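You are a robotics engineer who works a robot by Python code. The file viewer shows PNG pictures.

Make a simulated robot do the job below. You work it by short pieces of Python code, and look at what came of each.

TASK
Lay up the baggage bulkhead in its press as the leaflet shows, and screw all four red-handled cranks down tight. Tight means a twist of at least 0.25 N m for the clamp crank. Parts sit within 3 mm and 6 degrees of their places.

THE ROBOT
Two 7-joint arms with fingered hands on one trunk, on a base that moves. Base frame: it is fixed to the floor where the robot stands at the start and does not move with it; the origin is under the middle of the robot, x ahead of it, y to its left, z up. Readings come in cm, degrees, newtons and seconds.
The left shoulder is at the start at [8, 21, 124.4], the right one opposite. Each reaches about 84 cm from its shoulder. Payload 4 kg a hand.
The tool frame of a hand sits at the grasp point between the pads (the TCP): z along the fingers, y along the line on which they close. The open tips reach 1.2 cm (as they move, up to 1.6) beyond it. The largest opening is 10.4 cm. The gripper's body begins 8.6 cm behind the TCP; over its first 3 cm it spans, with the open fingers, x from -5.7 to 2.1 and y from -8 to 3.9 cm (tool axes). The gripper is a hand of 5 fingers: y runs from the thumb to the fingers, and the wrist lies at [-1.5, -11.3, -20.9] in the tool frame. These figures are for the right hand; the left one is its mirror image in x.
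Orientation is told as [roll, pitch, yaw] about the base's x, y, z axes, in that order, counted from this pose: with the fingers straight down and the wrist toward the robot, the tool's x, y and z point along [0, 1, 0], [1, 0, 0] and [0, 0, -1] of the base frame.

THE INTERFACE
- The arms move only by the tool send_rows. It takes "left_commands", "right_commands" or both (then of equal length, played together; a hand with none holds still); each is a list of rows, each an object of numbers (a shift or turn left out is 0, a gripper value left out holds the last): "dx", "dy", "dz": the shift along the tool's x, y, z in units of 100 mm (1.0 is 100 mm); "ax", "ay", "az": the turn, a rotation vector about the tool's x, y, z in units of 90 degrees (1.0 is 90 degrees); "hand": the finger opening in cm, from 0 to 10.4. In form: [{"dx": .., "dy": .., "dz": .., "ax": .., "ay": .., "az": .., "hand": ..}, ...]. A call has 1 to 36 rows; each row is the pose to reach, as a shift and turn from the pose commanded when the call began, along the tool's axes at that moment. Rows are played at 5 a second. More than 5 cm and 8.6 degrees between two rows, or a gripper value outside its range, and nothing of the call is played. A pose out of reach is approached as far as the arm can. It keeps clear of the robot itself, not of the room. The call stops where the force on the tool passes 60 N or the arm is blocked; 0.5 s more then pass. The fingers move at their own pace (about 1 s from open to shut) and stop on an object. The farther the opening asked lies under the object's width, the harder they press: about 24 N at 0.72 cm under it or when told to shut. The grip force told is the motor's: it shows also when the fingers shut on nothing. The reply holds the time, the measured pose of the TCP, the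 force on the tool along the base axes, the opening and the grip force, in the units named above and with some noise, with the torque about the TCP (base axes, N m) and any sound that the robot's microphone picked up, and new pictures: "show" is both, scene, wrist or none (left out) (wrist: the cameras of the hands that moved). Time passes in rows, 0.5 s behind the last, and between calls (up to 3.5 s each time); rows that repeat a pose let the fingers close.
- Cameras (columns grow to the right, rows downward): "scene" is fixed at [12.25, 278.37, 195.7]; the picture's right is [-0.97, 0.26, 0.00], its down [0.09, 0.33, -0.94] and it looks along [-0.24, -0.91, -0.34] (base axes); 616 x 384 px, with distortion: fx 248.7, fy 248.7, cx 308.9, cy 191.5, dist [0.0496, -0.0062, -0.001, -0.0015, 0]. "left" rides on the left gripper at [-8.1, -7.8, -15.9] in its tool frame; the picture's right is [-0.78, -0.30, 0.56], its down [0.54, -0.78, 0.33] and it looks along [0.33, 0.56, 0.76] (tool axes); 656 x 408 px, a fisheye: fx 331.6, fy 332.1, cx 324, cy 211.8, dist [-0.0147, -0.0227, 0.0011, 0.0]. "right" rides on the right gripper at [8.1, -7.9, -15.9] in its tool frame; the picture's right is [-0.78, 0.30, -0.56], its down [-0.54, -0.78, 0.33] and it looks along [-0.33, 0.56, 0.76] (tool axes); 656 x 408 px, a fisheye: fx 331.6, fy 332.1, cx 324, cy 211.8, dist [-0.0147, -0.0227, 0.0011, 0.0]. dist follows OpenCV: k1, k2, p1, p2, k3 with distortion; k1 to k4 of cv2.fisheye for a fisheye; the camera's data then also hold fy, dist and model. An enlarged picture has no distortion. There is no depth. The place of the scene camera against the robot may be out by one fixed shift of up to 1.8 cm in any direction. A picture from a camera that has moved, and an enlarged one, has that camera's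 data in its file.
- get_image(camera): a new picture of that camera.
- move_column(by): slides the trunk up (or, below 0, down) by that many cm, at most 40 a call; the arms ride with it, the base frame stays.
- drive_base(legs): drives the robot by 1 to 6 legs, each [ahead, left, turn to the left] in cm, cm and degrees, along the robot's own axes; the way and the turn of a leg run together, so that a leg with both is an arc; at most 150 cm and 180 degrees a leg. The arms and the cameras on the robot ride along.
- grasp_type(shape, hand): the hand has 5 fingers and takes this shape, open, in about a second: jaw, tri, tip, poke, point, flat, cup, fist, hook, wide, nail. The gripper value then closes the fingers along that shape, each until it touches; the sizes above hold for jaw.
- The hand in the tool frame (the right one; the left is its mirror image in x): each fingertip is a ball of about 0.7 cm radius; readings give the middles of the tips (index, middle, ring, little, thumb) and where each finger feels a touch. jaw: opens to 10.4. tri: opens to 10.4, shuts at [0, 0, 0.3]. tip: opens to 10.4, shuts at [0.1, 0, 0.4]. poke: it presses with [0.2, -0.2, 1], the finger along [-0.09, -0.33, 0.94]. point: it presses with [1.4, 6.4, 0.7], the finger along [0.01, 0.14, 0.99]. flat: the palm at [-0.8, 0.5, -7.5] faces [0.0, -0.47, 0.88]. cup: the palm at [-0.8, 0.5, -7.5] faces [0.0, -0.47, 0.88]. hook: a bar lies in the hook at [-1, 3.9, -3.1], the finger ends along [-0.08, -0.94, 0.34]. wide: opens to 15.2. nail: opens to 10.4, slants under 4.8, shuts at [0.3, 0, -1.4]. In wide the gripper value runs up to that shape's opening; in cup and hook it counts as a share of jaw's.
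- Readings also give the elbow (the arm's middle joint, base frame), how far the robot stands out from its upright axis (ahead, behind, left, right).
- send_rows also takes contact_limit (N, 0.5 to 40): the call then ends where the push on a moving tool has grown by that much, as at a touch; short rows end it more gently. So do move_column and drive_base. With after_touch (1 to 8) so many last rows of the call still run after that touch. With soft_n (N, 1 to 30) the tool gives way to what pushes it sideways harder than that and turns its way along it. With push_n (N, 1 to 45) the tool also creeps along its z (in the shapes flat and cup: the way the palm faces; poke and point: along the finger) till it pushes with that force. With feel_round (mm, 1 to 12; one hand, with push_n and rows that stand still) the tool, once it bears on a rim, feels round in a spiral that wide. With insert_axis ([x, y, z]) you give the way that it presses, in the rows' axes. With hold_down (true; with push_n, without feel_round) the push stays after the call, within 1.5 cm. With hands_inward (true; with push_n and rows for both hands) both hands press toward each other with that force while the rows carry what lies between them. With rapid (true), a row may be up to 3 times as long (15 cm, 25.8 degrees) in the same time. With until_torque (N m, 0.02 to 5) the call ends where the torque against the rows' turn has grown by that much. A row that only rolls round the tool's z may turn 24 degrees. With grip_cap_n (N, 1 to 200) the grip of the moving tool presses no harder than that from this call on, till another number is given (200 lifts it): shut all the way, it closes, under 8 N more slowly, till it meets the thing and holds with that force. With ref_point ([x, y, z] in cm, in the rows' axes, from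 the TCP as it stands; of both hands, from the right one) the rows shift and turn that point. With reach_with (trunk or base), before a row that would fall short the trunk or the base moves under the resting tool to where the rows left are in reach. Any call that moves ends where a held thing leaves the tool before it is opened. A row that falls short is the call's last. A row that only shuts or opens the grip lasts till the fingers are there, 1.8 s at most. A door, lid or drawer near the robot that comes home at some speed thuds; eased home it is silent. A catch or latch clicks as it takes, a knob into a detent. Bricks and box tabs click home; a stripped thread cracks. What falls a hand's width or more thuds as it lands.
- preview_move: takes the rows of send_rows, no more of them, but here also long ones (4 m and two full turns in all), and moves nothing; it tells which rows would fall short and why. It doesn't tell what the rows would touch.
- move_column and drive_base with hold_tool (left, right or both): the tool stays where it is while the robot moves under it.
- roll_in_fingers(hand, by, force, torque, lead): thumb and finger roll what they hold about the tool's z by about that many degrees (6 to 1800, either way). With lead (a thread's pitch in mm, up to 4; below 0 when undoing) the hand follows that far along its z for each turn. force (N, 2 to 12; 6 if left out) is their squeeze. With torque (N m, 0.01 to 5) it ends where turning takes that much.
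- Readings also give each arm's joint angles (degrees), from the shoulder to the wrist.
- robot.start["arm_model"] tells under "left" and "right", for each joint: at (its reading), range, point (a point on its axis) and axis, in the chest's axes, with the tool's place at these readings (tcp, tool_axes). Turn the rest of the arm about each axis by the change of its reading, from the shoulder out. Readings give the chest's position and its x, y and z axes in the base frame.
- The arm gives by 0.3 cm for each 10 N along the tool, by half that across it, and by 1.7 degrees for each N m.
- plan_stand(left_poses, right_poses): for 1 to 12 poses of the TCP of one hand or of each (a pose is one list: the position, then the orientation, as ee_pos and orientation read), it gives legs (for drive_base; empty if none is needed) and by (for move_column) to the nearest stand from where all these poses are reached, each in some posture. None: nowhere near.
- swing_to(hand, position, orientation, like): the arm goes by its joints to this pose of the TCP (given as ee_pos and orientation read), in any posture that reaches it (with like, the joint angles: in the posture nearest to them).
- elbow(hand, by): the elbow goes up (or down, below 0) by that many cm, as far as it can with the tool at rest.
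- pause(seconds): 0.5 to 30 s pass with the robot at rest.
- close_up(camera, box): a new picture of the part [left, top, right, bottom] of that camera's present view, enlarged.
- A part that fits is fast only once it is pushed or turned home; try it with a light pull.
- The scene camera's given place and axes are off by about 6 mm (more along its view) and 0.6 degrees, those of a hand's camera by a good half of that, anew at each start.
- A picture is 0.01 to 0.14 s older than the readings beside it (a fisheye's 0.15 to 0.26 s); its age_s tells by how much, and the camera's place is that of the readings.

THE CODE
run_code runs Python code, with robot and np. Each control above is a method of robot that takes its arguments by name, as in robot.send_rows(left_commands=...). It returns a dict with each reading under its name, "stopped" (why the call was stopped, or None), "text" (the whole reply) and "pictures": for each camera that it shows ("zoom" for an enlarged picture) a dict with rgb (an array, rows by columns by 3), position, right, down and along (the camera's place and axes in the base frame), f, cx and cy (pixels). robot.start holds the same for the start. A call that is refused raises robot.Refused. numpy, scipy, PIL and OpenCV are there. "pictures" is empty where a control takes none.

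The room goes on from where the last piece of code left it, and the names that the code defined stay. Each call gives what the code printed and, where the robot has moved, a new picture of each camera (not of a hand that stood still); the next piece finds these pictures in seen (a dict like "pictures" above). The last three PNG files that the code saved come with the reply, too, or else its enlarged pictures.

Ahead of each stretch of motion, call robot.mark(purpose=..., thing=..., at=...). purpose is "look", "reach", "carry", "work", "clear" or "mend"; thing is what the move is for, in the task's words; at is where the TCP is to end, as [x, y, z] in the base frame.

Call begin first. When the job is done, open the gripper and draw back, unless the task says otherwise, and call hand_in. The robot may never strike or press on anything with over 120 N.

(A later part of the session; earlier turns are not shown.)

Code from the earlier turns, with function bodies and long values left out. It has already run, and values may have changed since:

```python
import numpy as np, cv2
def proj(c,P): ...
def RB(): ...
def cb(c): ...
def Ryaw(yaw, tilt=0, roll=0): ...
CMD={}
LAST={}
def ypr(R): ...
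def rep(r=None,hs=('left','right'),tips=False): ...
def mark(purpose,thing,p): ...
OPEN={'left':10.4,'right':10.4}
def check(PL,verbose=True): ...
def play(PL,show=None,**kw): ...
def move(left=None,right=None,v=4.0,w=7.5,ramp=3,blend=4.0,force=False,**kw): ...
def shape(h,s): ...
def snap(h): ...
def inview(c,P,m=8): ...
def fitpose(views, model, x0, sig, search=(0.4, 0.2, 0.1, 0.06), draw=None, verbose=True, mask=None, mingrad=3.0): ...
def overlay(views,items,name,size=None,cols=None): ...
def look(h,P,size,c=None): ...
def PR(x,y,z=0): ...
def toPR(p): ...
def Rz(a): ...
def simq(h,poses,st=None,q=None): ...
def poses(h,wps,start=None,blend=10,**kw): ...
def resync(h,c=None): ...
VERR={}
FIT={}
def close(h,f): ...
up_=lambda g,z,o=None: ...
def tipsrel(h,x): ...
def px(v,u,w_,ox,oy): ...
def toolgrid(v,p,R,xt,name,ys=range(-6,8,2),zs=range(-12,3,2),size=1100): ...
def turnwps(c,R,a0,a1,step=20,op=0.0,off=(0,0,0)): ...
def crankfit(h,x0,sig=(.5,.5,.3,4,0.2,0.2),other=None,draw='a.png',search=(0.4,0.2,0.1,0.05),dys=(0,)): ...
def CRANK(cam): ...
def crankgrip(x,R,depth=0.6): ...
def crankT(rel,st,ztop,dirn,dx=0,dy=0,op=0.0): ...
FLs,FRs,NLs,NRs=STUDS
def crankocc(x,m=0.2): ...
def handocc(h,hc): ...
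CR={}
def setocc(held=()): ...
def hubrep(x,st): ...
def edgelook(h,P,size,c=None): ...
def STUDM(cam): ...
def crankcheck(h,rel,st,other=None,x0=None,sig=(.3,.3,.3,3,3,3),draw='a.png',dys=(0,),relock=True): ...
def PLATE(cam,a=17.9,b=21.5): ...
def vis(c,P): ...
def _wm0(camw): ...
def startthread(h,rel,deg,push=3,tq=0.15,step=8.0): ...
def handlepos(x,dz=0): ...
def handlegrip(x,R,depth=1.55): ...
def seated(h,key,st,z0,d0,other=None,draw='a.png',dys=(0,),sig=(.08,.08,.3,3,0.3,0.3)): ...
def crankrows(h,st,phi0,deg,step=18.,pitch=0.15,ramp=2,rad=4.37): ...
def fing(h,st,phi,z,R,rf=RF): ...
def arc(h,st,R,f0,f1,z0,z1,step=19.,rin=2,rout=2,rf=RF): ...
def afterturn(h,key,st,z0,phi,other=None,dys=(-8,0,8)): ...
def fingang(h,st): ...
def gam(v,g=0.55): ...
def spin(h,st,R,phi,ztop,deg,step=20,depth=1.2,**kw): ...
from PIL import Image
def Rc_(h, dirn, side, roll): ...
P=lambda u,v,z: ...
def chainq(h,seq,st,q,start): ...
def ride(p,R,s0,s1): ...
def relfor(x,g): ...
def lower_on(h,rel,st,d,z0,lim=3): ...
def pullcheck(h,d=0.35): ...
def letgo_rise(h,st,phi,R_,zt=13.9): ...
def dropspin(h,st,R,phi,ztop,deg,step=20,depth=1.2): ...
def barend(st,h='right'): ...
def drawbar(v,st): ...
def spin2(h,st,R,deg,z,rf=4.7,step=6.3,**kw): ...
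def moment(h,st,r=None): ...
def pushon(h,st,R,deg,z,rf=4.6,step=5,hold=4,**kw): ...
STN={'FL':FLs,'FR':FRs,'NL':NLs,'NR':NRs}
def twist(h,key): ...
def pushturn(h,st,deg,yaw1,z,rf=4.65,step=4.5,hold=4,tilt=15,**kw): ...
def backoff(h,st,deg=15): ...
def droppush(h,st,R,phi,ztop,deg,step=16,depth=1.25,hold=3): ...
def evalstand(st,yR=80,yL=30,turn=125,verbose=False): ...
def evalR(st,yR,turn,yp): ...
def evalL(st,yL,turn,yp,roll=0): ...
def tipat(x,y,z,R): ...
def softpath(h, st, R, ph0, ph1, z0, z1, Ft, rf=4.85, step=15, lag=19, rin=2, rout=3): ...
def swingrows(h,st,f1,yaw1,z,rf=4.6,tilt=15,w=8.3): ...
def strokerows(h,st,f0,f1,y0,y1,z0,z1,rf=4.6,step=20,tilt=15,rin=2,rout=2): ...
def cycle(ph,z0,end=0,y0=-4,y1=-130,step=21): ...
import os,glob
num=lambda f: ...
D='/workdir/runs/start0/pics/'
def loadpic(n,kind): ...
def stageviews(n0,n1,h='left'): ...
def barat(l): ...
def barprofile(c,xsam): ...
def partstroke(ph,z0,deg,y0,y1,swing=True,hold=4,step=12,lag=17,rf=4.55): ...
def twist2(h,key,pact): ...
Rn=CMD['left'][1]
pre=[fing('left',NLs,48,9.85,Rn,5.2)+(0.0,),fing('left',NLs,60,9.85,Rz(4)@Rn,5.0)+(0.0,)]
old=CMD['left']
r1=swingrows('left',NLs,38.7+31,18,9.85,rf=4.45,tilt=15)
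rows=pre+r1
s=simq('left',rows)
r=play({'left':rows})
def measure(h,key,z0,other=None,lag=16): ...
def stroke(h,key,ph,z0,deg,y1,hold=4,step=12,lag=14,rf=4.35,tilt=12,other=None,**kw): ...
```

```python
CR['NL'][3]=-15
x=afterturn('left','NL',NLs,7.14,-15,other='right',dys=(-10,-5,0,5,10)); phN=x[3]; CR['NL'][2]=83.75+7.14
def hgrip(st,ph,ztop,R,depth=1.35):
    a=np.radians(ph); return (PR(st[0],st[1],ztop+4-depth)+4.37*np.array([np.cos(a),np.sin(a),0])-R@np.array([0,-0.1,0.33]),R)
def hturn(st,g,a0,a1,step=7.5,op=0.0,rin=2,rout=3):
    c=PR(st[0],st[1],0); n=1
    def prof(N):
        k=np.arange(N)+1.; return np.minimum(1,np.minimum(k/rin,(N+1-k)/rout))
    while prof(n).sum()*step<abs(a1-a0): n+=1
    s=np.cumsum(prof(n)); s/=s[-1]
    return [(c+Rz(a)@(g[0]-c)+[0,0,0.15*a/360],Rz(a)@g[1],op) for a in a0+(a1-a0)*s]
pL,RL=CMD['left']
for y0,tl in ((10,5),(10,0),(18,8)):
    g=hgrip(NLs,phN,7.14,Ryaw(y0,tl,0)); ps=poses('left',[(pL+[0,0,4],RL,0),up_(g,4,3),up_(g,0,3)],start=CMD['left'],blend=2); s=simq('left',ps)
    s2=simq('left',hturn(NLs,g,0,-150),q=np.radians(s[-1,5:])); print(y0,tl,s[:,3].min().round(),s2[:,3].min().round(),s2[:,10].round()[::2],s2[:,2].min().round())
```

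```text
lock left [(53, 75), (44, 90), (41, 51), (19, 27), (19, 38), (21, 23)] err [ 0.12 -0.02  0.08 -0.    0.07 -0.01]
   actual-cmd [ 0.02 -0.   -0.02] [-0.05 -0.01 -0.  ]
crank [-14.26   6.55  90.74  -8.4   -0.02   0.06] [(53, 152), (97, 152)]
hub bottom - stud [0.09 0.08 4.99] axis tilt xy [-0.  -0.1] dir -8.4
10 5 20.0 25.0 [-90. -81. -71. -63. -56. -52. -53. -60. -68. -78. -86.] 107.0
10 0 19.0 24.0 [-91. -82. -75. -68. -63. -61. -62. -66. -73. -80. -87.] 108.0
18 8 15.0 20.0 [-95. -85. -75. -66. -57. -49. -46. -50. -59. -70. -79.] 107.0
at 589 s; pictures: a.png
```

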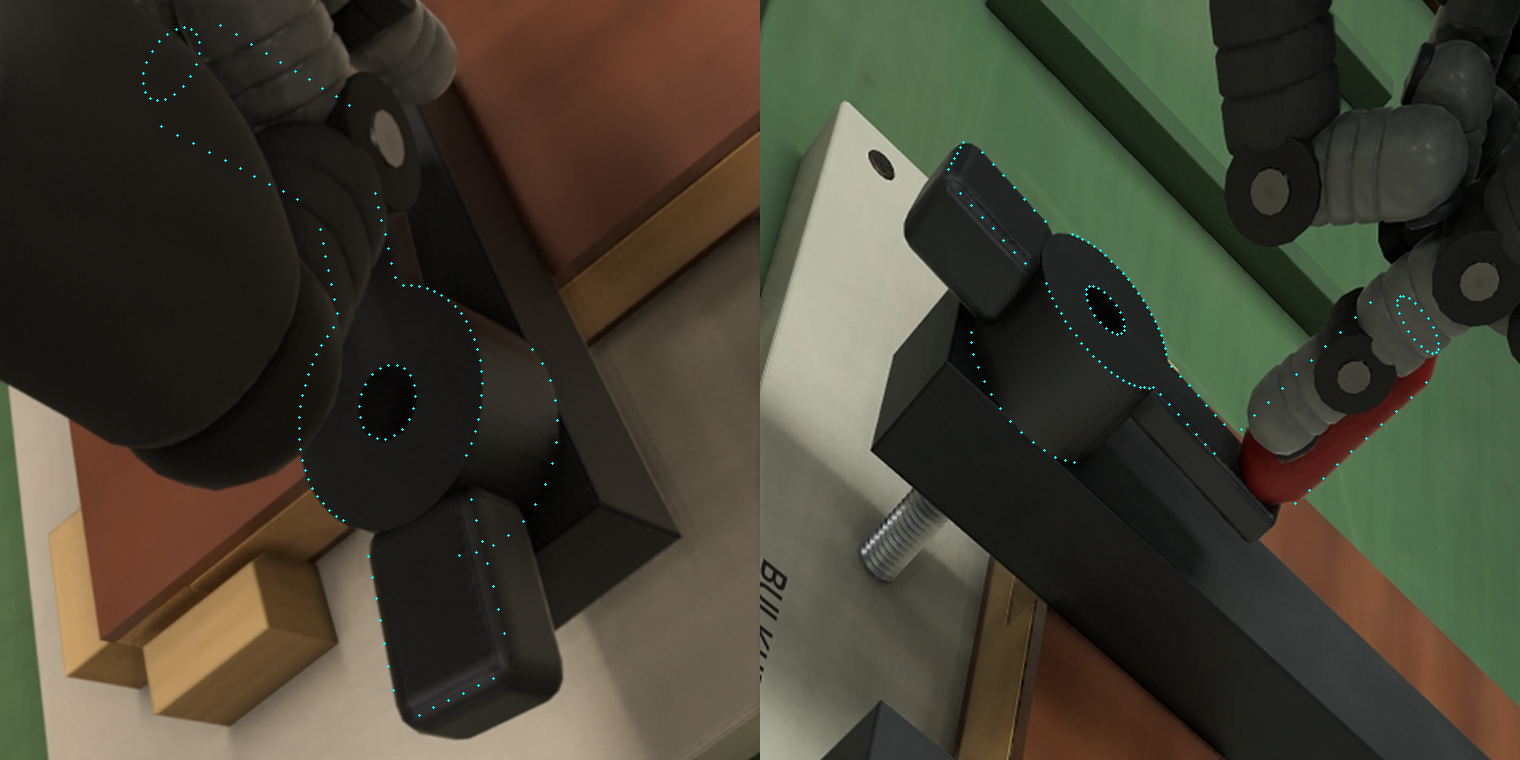

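```python
g=hgrip(NLs,phN,7.14,Ryaw(10,3,0)); pL,RL=CMD['left']
mark('mend','crank',g[0]); r=move(left=[(pL+[0,0,3.6],RL,0.0),up_(g,4.2,0.0)],blend=2)
shape('left','tri'); OPEN['left']=10.4
VERR.pop('left',None); resync('left'); x=afterturn('left','NL',NLs,7.14,phN,dys=(0,)); phN=x[3]
g=hgrip(NLs,phN,7.14,Ryaw(10,3,0))
mark('reach','crank',g[0]); r=move(left=[up_(g,3.0,5.0),up_(g,1.2,3.6),up_(g,0,3.0)],v=1.5,blend=1)
VERR.pop('left',None); resync('left'); x=afterturn('left','NL',NLs,7.14,phN,other='right',dys=(0,)); print(tipsrel('left',x))
```

```text
> right_touch: [[0.78, 1.27, 0.36], [-0.48, 1.15, 0.4], -, -, [0.17, -1.67, 0.27]]
  > left joints allow a turn about the tool's z of: [180.0, -40.0]
t 590.5 stand [-60.19  12.49   0.   128.14]
left p [-9.97  5.79 98.06] ypr [10.1  2.9  0.1] | meas-cmd [-0.02 -0.05 -0.02] [0.1 0.1 0.1]
    F [-0.3  0.   0. ] T [0.01 0.03 0.  ] open 0.0 grip 0.1 poke elbow [-29.  33. 109.] q [ -5.  51. -63.  84.   6. -99.  74.]
  > right_touch: [[0.74, 1.21, 0.45], [-0.51, 1.2, 0.4], -, -, [0.17, -1.72, 0.33]]
t 591.4 stand [-60.19  12.49   0.   128.14]
left p [-9.95  5.8  98.06] ypr [10.   2.9  0.2] | meas-cmd [-0.   -0.05 -0.02] [0.2 0.1 0. ]
    F [ 0.2 -0.2  0.3] T [-0.03  0.01  0.  ] open 9.58 grip 0.0 tri elbow [-29.  33. 109.] q [ -5.  51. -63.  84.   6. -99.  74.]
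    tips [[-0.63, 5.2, 0.53], [0.85, 5.59, 0.47], [2.58, -0.76, -5.63], [3.72, -0.87, -6.18], [0.05, -5.63, 0.2]]
left cam-cmd [ 0.03 -0.21 -0.11] [0.19 0.1  0.01] cam-meas [ 0.03 -0.16 -0.09]
lock left [(47, 86), (35, 57), (15, 35), (33, 40), (20, 28), (14, 14)] err [-0.03 -0.02 -0.06 -0.14  0.02  0.01]
   actual-cmd [-0.    0.13  0.06] [-0.01 -0.    0.07]
crank [-14.37   6.43  90.98  -8.85   0.12   0.04] [(87, 141)]
hub bottom - stud [-0.03 -0.04  5.22] axis tilt xy [ 0.1 -0.1] dir -8.8
  > right_touch: [[0.81, 1.34, 0.38], [-0.62, 1.16, 0.22], -, -, [0.2, -1.65, 0.29]]
  > left joints allow a turn about the tool's z of: [170.0, -100.0]
t 600.3 stand [-60.19  12.49   0.   128.14]
left p [-9.92  5.84 93.85] ypr [10.1  3.   0.2] | meas-cmd [ 0.03  0.03 -0.03] [0.2 0.  0.1]
    F [ 0.5 -0.9  1.3] T [-0.02  0.02  0.03] open 3.08 grip 0.0 tri elbow [-30.  33. 107.] q [ -4.  48. -67.  81.   4. -93.  77.]
left cam-cmd [-0.09 -0.09 -0.08] [0.14 0.14 0.05] cam-meas [-0.12 -0.12 -0.05]
lock left [(30, 57), (24, 27), (36, 42), (26, 31), (20, 25), (14, 21)] err [ 0.01 -0.08 -0.04 -0.18 -0.09 -0.06]
   actual-cmd [0.08 0.1  0.2 ] [ 0.04 -0.06  0.05]
crank [-14.27   6.54  90.75  -8.05   0.3    0.12] [(71, 151), (118, 152)]
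hub bottom - stud [0.07 0.08 4.99] axis tilt xy [ 0.3 -0.2] dir -8.0
[[ 6.67 -0.2   3.02]
 [ 6.06  1.42  3.07]
 [ 2.27 -0.9   2.81]]
at 600 s; pictures: scene, left, a.png
```

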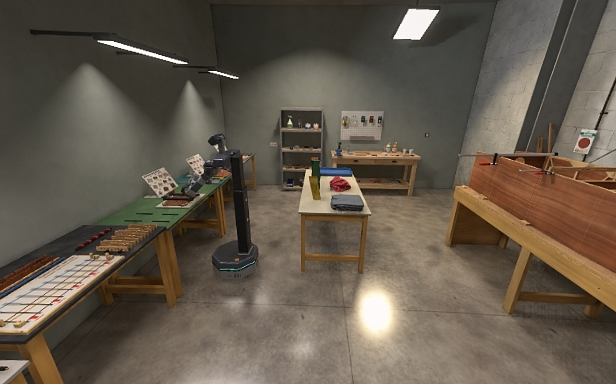

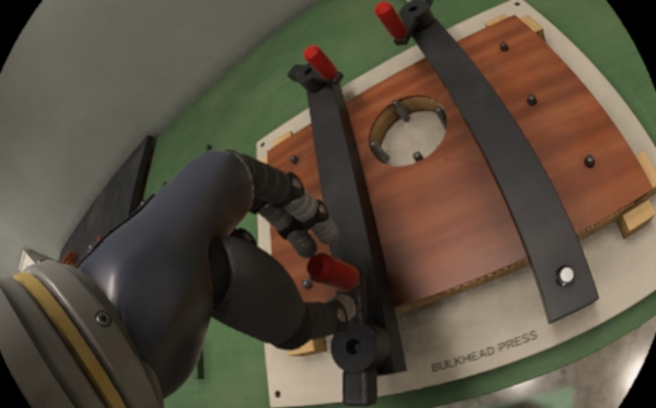

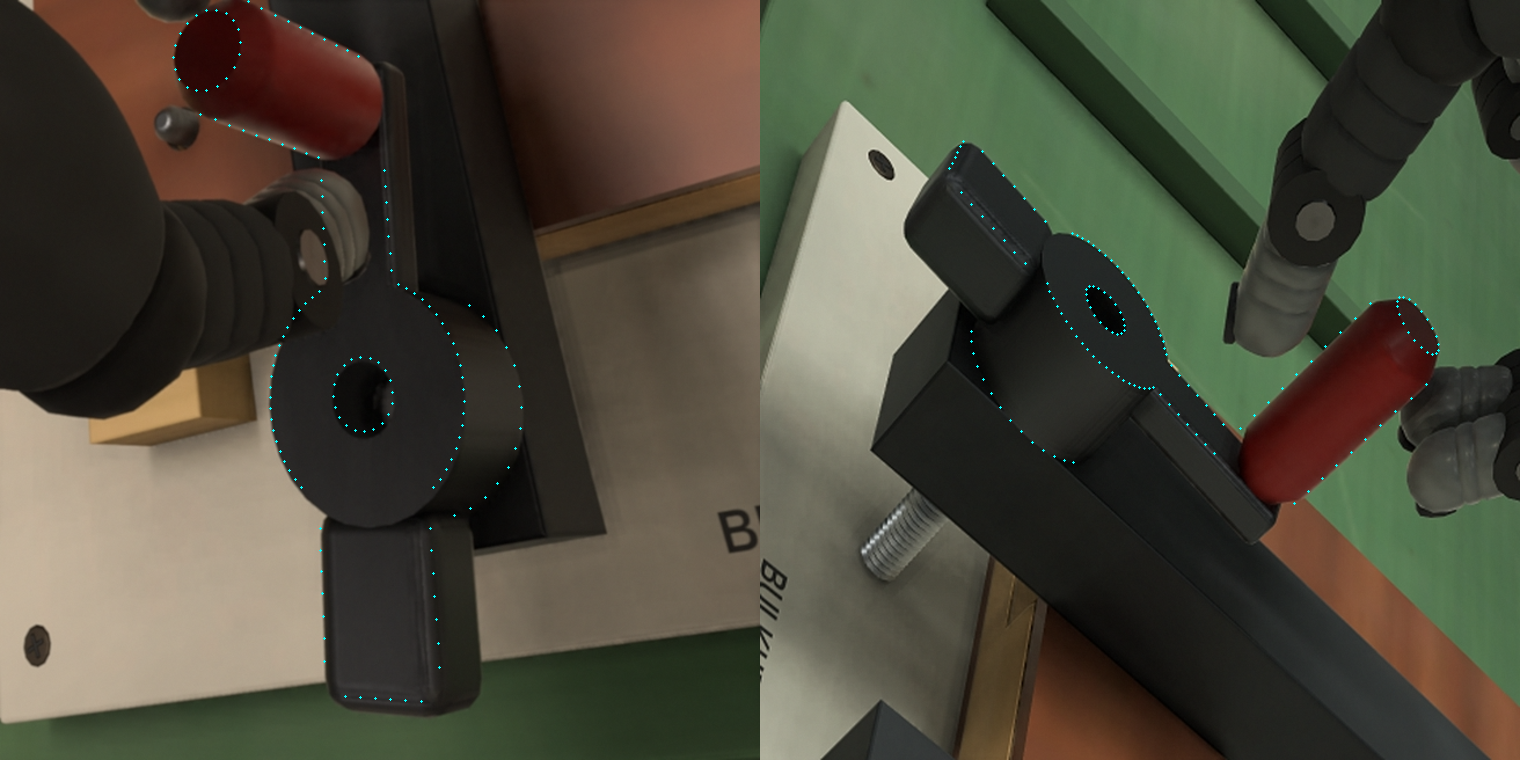

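```python
mark('work','crank',CMD['left'][0]); close('left',24)
GH=CMD['left']; GA=0.0
def gturn(h,key,a1,hold=4,step=7.0,**kw):
    global GA
    rows=hturn(STN[key],GH,GA,a1,step=step); rows+=[rows[-1]]*hold
    s=simq(h,rows); print(len(rows),s[:,3].min().round()); assert s[:,3].min()>8 and check({h:rows})
    mark('work','crank',rows[-1][0]); r=play({h:rows},**kw); rep(r,(h,),True); d=a1-GA; GA=a1
    nom=CMD[h]; VERR.pop(h,None); resync(h); x=afterturn(h,key,STN[key],toPR(CR[key][:3])[2],CR[key][3]+d,dys=(0,8,16)); act=CMD[h]; CMD[h]=nom
    twist2(h,key,act[0]); print('act-nom',(act[0]-nom[0]).round(2),'tips',tipsrel(h,x).tolist()); return x
CR['NL']=np.r_[PR(*NLs,7.14),-8.5,0,0]
x=gturn('left','NL',-70)
```

```text
> left_mean force: [-0.22, 0.46, 0.23]
  > left_touch: [[-0.71, 0.63, 0.38], [0.51, 0.74, 0.52], -, -, [0.01, -0.91, 0.29]]
  > right_mean force: [0.18, -0.15, -1.23]
  > right_touch: [[0.73, 1.2, 0.3], [-0.58, 1.23, 0.5], -, -, [0.02, -1.81, 0.24]]
  > left joints allow a turn about the tool's z of: [170.0, -100.0]
t 602.4 stand [-60.2   12.5    0.   128.14]
left p [-9.92  5.88 93.83] ypr [10.2  3.   0.2] | meas-cmd [ 0.04  0.05 -0.17] [ 0.  -0.1  0.1]
    F [-2.2  1.2  0.1] T [ 0.02 -0.03  0.03] open 0.9 grip 24.1 tri elbow [-30.  33. 107.] q [ -4.  48. -66.  81.   4. -93.  77.]
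    tips [[-1.04, 0.95, 0.41], [0.81, 0.95, 0.41], [2.44, -0.59, -6.19], [3.59, -0.67, -6.85], [-0.08, -1.37, 0.18]]
16 24.0
  > left_mean force: [11.55, 5.61, -0.19]
  > left_touch: [[-0.34, 0.14, 0.01], [1.03, 1.11, 0.37], -, -, [0.08, -0.41, 0.06]]
  > right_mean force: [-0.02, -0.17, -1.03]
  > right_touch: [[0.85, 1.27, 0.34], [-0.65, 1.27, 0.32], -, -, [0.12, -1.72, 0.34]]
  > left joints allow a turn about the tool's z of: [120.0, -180.0]
t 605.9 stand [-60.19  12.5    0.   128.09]
left p [-12.55   2.69  93.86] ypr [-59.    3.    0.6] | meas-cmd [ 0.91  0.56 -0.11] [ 0.2 -0.4  0.9]
    F [ 9.7  8.5 -0.9] T [ 0.01 -0.11  0.16] open 0.83 grip 23.1 tri elbow [-30.  41. 109.] q [ 16.  52. -77.  86.  46. -57.   5.]
    tips [[-0.73, 0.21, 0.05], [1.39, 1.28, 0.42], [2.42, -0.39, -6.6], [3.69, -0.6, -7.15], [-0.2, -0.78, 0.12]]
left cam-cmd [ 0.7   0.61 -0.06] [ 0.12 -0.4   0.82] cam-meas [-0.21  0.04  0.04]
lock left [(58, 102), (38, 57), (30, 38), (12, 15), (0, 13), (6, 10)] err [ 0.09 -0.01 -0.08 -0.02 -0.07 -0.01]
   actual-cmd [ 0.   -0.09  0.04] [-0.12  0.01  0.  ]
crank [-14.42   6.49  91.03 -60.63  -1.57  -0.12] [(77, 152)]
hub bottom - stud [-0.05 -0.03  5.27] axis tilt xy [-0.7  1.4] dir -60.6
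twist by wrench 0.658 F [ 9.4  8.8 -0.2]
act-nom [ 0.7   0.52 -0.02] tips [[4.58, -2.03, 2.77], [5.63, 0.1, 2.44], [3.58, -1.51, 2.68]]
at 606 s; pictures: scene, left, a.png
```

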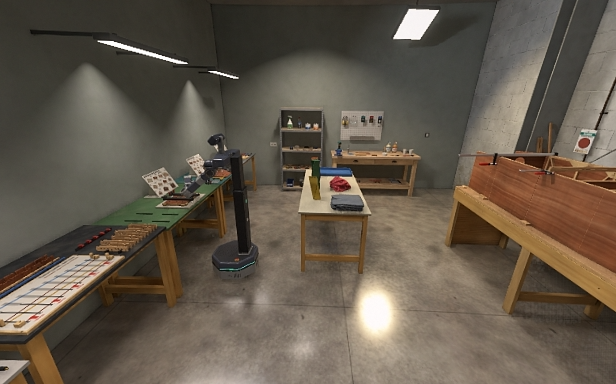

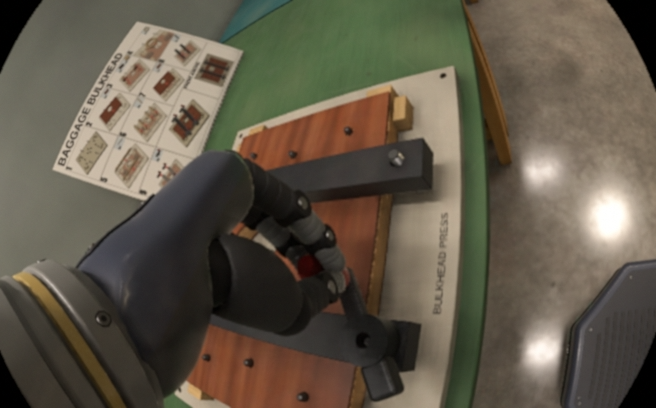

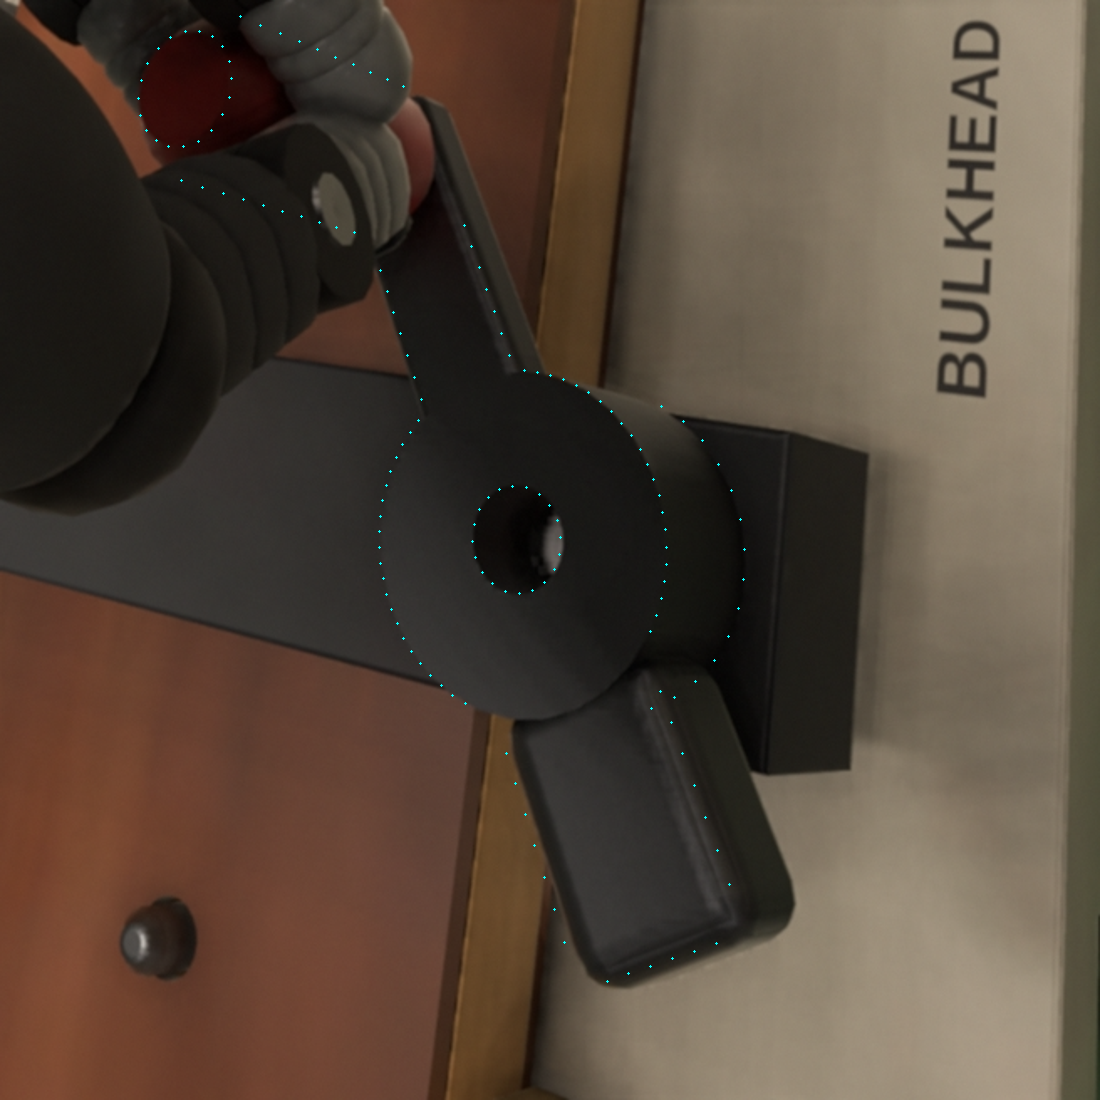

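```python
import cv2
Pc=PR(13.5,6.8,4.0)
cands=[]
for n in range(3024,3090):
    if os.path.exists(D+f'{n}_zoom.json'):
        d=cb(loadpic(n,'zoom'))
        if d['position'][1]<-30 and inview(d,PR(16.5,5.1,2.7),5) and inview(d,PR(11,5.1,2.7),5): cands.append((n,round(d['f'])))
print(cands)
new=cb(robot.close_up(camera='right',box=[int(v) for v in (lambda uv:(uv[0]-32,uv[1]-32,uv[0]+32,uv[1]+32))(proj(snap('right'),Pc))])['pictures']['zoom'])
def warp(src,ref,size=900):
    # view of src on the vertical plane y=5.12 (the bar's right face), x 8..19, z 0..11
    xs=np.linspace(8,19,size); zs=np.linspace(11,0,size); X,Z=np.meshgrid(xs,zs)
    c4=[PR(8,5.12,11),PR(19,5.12,11),PR(19,5.12,0),PR(8,5.12,0)]
    H=cv2.getPerspectiveTransform(np.float32([[0,0],[size-1,0],[size-1,size-1],[0,size-1]]),np.float32([proj(src,p) for p in c4]))
    return cv2.warpPerspective(src['rgb'],H,(size,size),flags=cv2.WARP_INVERSE_MAP|cv2.INTER_CUBIC)
ims=[warp(cb(loadpic(n,'zoom')),None,750) for n,f_ in sorted(cands,key=lambda t:-t[1])[:3]]+[warp(new,None,750)]
print(sorted(cands,key=lambda t:-t[1])[:3])
G=lambda a:(255*(a/255.)**0.55).astype(np.uint8)
Image.fromarray(np.vstack([np.hstack([G(ims[0]),G(ims[1])]),np.hstack([G(ims[2]),G(ims[3])])])).save('a.png')
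```

```text
[(3039, 2447), (3053, 1486), (3062, 2447), (3067, 1486), (3082, 1486)]
[(3039, 2447), (3062, 2447), (3053, 1486)]
at 606 s; pictures: a.png
```

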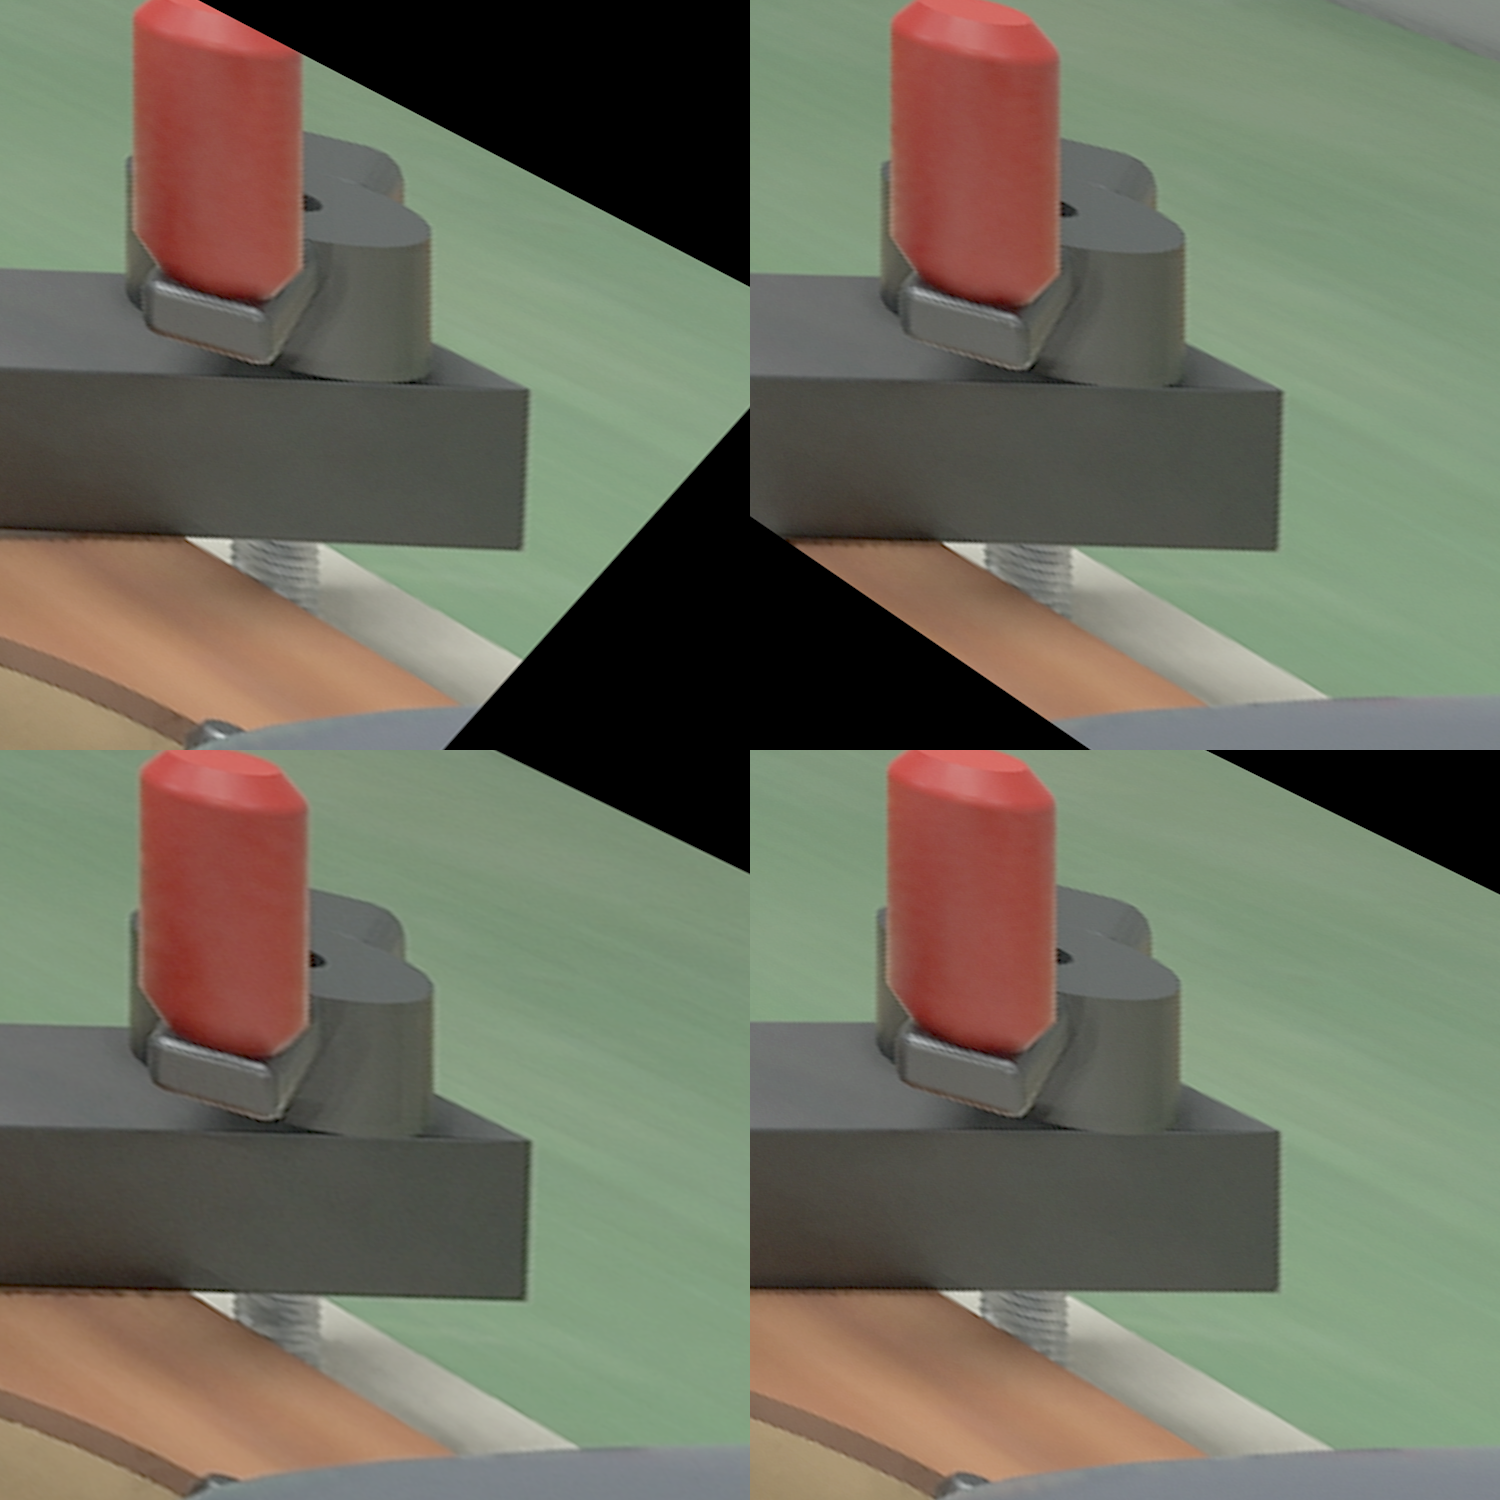

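```python
for f in ('printed.txt',):
    p='/workdir/runs/start0/'+f; print(f,os.path.getsize(p)); print(open(p).read()[:300])
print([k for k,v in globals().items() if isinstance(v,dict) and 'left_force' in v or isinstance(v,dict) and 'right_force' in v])
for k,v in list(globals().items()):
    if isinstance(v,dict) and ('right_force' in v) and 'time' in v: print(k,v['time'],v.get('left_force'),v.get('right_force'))
```

```text
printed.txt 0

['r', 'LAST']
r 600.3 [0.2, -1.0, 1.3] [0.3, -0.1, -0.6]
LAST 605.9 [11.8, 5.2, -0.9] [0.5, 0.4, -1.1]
at 606 s; pictures: none, as the robot has not moved
```

```python
v=look('right',PR(*NLs,7.5),5); best=[]
for d in (-62,-56,-50):
    xx=fitpose([v],CRANK,np.r_[PR(*NLs,7.1),d,0,0],(.1,.1,.2,3,.3,.3),search=(0.3,0.15,0.08,0.05),verbose=False); best.append((FIT['inl'][0][0],xx))
best.sort(key=lambda t:-t[0]); phN=best[0][1][3]; print([(b[0],b[1][3].round(1)) for b in best]); overlay([v],[(CRANK,best[0][1])],'b.png')
aU=phN+8.5-2
r1=hturn(NLs,GH,GA,aU,step=7,rin=1,rout=1); pe,Re,_=r1[-1]
r1+=[(pe,Re,2.0),(pe,Re,3.2)]
y0=ypr(Re)[0]; n=11; k=np.minimum(1,np.minimum((np.arange(n)+1)/2,(n-np.arange(n))/2)); sp=np.cumsum(k)/k.sum()
r2=[hgrip(NLs,phN,7.1,Ryaw(y0+(18-y0)*t,3+2*t,0),depth=1.5)+(3.2,) for t in sp]
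rows=r1+r2; s=simq('left',rows); print(len(rows),s[:,3].min().round()); assert s[:,3].min()>8 and check({'left':rows})
mark('reach','crank',rows[-1][0]); r=play({'left':rows}); rep(r,('left',),True)
VERR.pop('left',None); resync('left'); x=afterturn('left','NL',NLs,7.1,phN,dys=(-4,0,4)); print(tipsrel('left',x))
```

```text
[(106, np.float64(-58.4)), (106, np.float64(-58.4)), (89, np.float64(-54.4))]
16 16.0
  > right_touch: [[0.74, 1.31, 0.3], [-0.61, 1.19, 0.41], -, -, [0.01, -1.83, 0.31]]
  > left joints allow a turn about the tool's z of: [190.0, -90.0]
t 611.3 stand [-60.19  12.49   0.   128.05]
left p [-11.91   2.88  93.48] ypr [17.9  4.9 -0.3] | meas-cmd [ 0.08  0.11 -0.21] [-0.3  0.  -0.1]
    F [0.5 0.6 0.3] T [ 0.    0.   -0.02] open 3.11 grip 0.1 tri elbow [-31.  29. 107.] q [-15.  48. -64.  76.  -0. -99.  87.]
    tips [[-0.84, 2.27, 0.46], [0.93, 2.26, 0.39], [2.45, -0.69, -5.44], [3.61, -0.8, -6.29], [0.03, -2.44, 0.31]]
left cam-cmd [-0.09 -0.09 -0.2 ] [-0.27 -0.03 -0.16] cam-meas [-0.17 -0.2   0.01]
lock left [(64, 84), (40, 48), (38, 45), (25, 61), (23, 24), (20, 37)] err [-0.01 -0.08 -0.03 -0.05 -0.15 -0.01]
   actual-cmd [0.12 0.01 0.11] [ 0.05 -0.03  0.06]
crank [-14.36   6.46  90.86 -58.18   0.21  -0.06] [(67, 152)]
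hub bottom - stud [-0.02 -0.01  5.1 ] axis tilt xy [ 0.2 -0.1] dir -58.2
[[ 5.83  2.08  2.51]
 [ 4.11  2.49  2.56]
 [ 3.86 -2.28  2.23]]
at 611 s; pictures: scene, left, b.png, a.png
```

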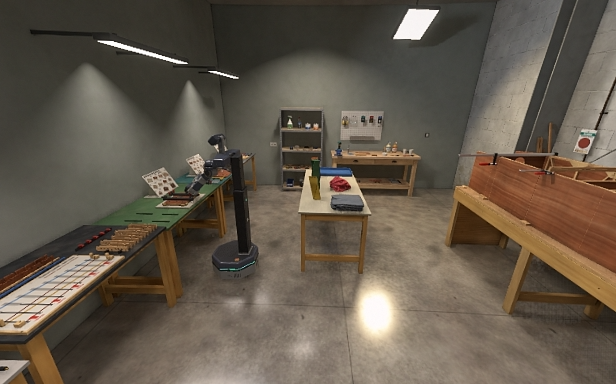

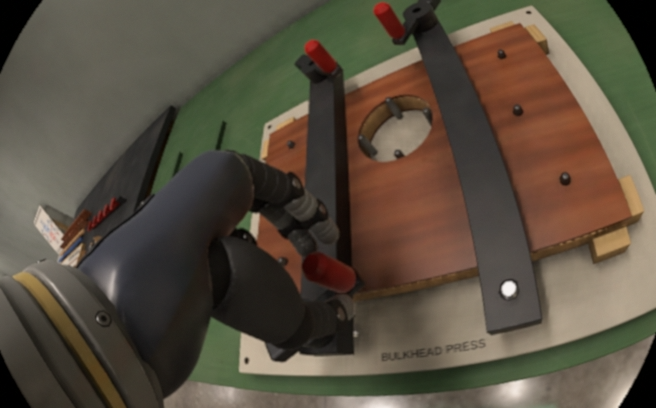

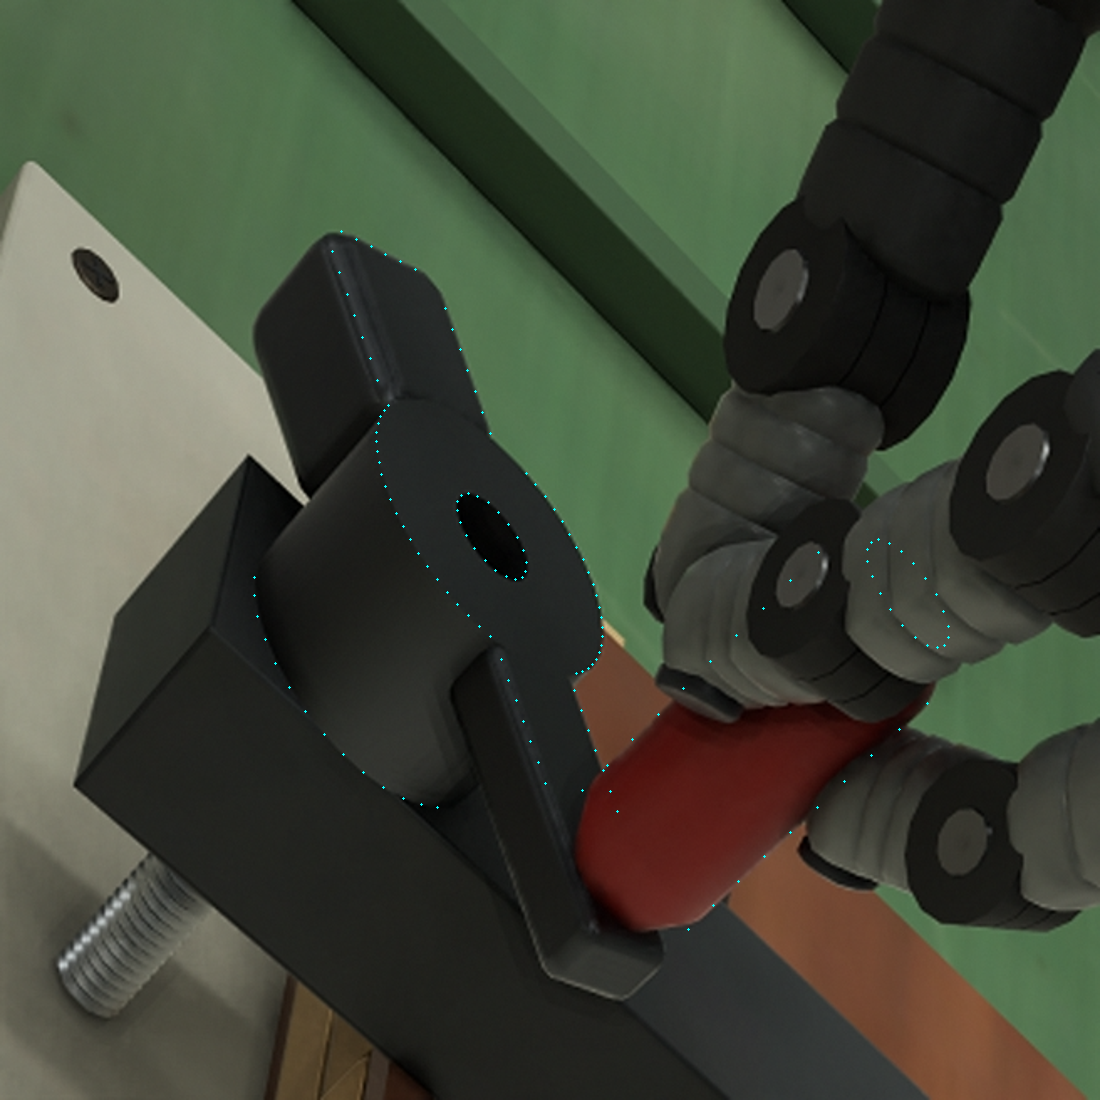

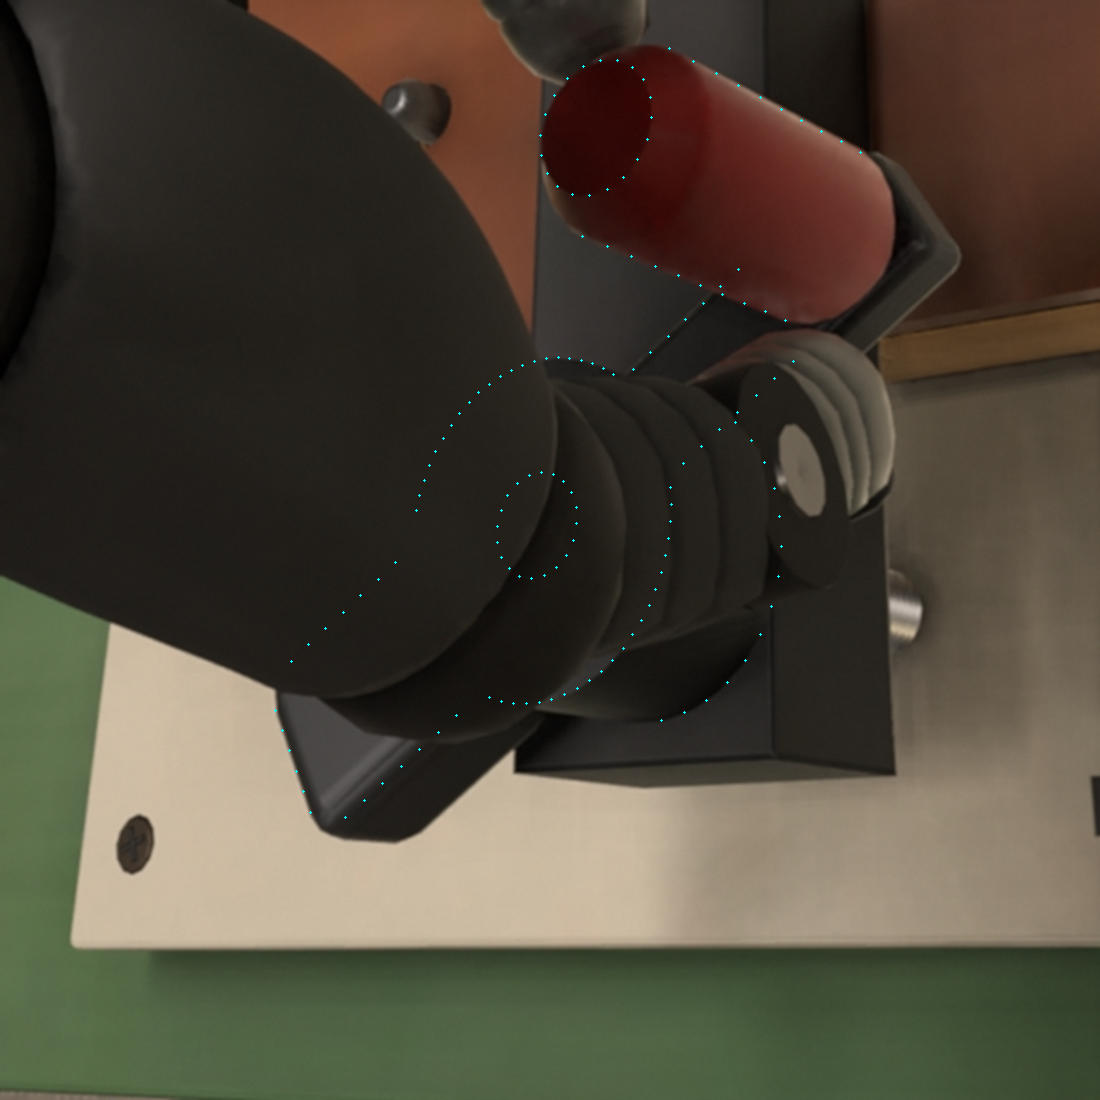

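```python
mark('work','crank',CMD['left'][0]); close('left',24)
GH=CMD['left']; GA=0.0; CR['NL']=np.r_[PR(*NLs,7.1),-58.3,0,0]
def dirR(key,d0):
    v=look('right',PR(*STN[key],7.5),5); best=[]
    for d in (d0-6,d0,d0+6):
        xx=fitpose([v],CRANK,np.r_[PR(*STN[key],7.08),d,0,0],(.1,.1,.2,3,.3,.3),search=(0.3,0.15,0.08,0.05),verbose=False); best.append((FIT['inl'][0][0],xx))
    best.sort(key=lambda t:-t[0]); print('dir by right camera',[(b[0],float(b[1][3].round(1))) for b in best]); overlay([v],[(CRANK,best[0][1])],'b.png'); return best[0][1][3]
x=gturn('left','NL',-28,step=4.5); d=dirR('NL',-73)
```

```text
> left_mean force: [0.12, 0.12, 0.08]
  > left_touch: [[-0.59, 0.57, 0.45], [0.5, 0.56, 0.4], -, -, [0.06, -0.88, 0.39]]
  > right_mean force: [-0.19, 0.13, -1.37]
  > right_touch: [[0.74, 1.28, 0.28], [-0.57, 1.27, 0.42], -, -, [0.17, -1.78, 0.37]]
  > left joints allow a turn about the tool's z of: [190.0, -90.0]
t 612.6 stand [-60.19  12.49   0.   128.05]
left p [-11.88   2.88  93.47] ypr [17.9  4.9 -0.3] | meas-cmd [ 0.08  0.2  -0.13] [-0.1  0.1 -0. ]
    F [-0.2  0.2  0.4] T [-0.01 -0.    0.03] open 0.86 grip 17.1 tri elbow [-31.  29. 107.] q [-15.  48. -64.  76.  -0. -99.  87.]
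    tips [[-0.92, 1.0, 0.41], [0.85, 0.99, 0.38], [2.45, -0.72, -5.57], [3.61, -0.8, -6.29], [0.0, -1.47, 0.31]]
12 17.0
  > left_mean force: [4.76, 13.6, 2.12]
  > left_touch: [-, [1.06, 2.1, -0.72], -, -, [0.3, 0.65, -0.19]]
  > right_mean force: [-0.08, -0.03, -1.42]
  > right_touch: [[0.76, 1.29, 0.29], [-0.57, 1.13, 0.38], -, -, [0.07, -1.74, 0.25]]
  > left joints allow a turn about the tool's z of: [190.0, -130.0]
t 615.5 stand [-60.19  12.5    0.   128.19]
left p [-14.     2.82  93.73] ypr [-9.2  5.2  0. ] | meas-cmd [0.02 0.81 0.14] [ 0.2 -0.2  0.9]
    F [ 0.3 16.5  1.8] T [-0.1  -0.    0.23] open 0.27 grip 24.1 tri elbow [-32.  35. 106.] q [  0.  44. -73.  90.   4. -85.  67.]
    tips [[-0.61, -0.25, -0.03], [1.39, 0.65, 0.33], [2.52, -0.44, -6.6], [3.73, -0.66, -7.02], [0.28, 0.45, -0.29]]
left cam-cmd [0.18 0.68 0.07] [ 0.16 -0.19  0.85] cam-meas [ 0.16 -0.13 -0.08]
lock left [(56, 75), (50, 93), (13, 25), (39, 41), (16, 18), (1, 14)] err [ 0.03  0.04 -0.17 -0.24  0.14 -0.07]
   actual-cmd [-0.05  0.23  0.12] [-0.15 -0.03  0.09]
crank [-14.38   6.47  90.96 -68.2    0.16   0.1 ] [(53, 140)]
hub bottom - stud [-0.03  0.01  5.2 ] axis tilt xy [-0.  -0.2] dir -68.2
twist by wrench 0.315 F [ 0.5 14.4  2.1]
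act-nom [0.13 0.91 0.19] tips [[4.65, -1.85, 2.66], [3.45, -0.01, 2.36], [4.25, -0.81, 2.97]]
dir by right camera [(64, -67.6), (58, -81.9), (58, -73.9)]
at 616 s; pictures: scene, left, a.png, b.png
```

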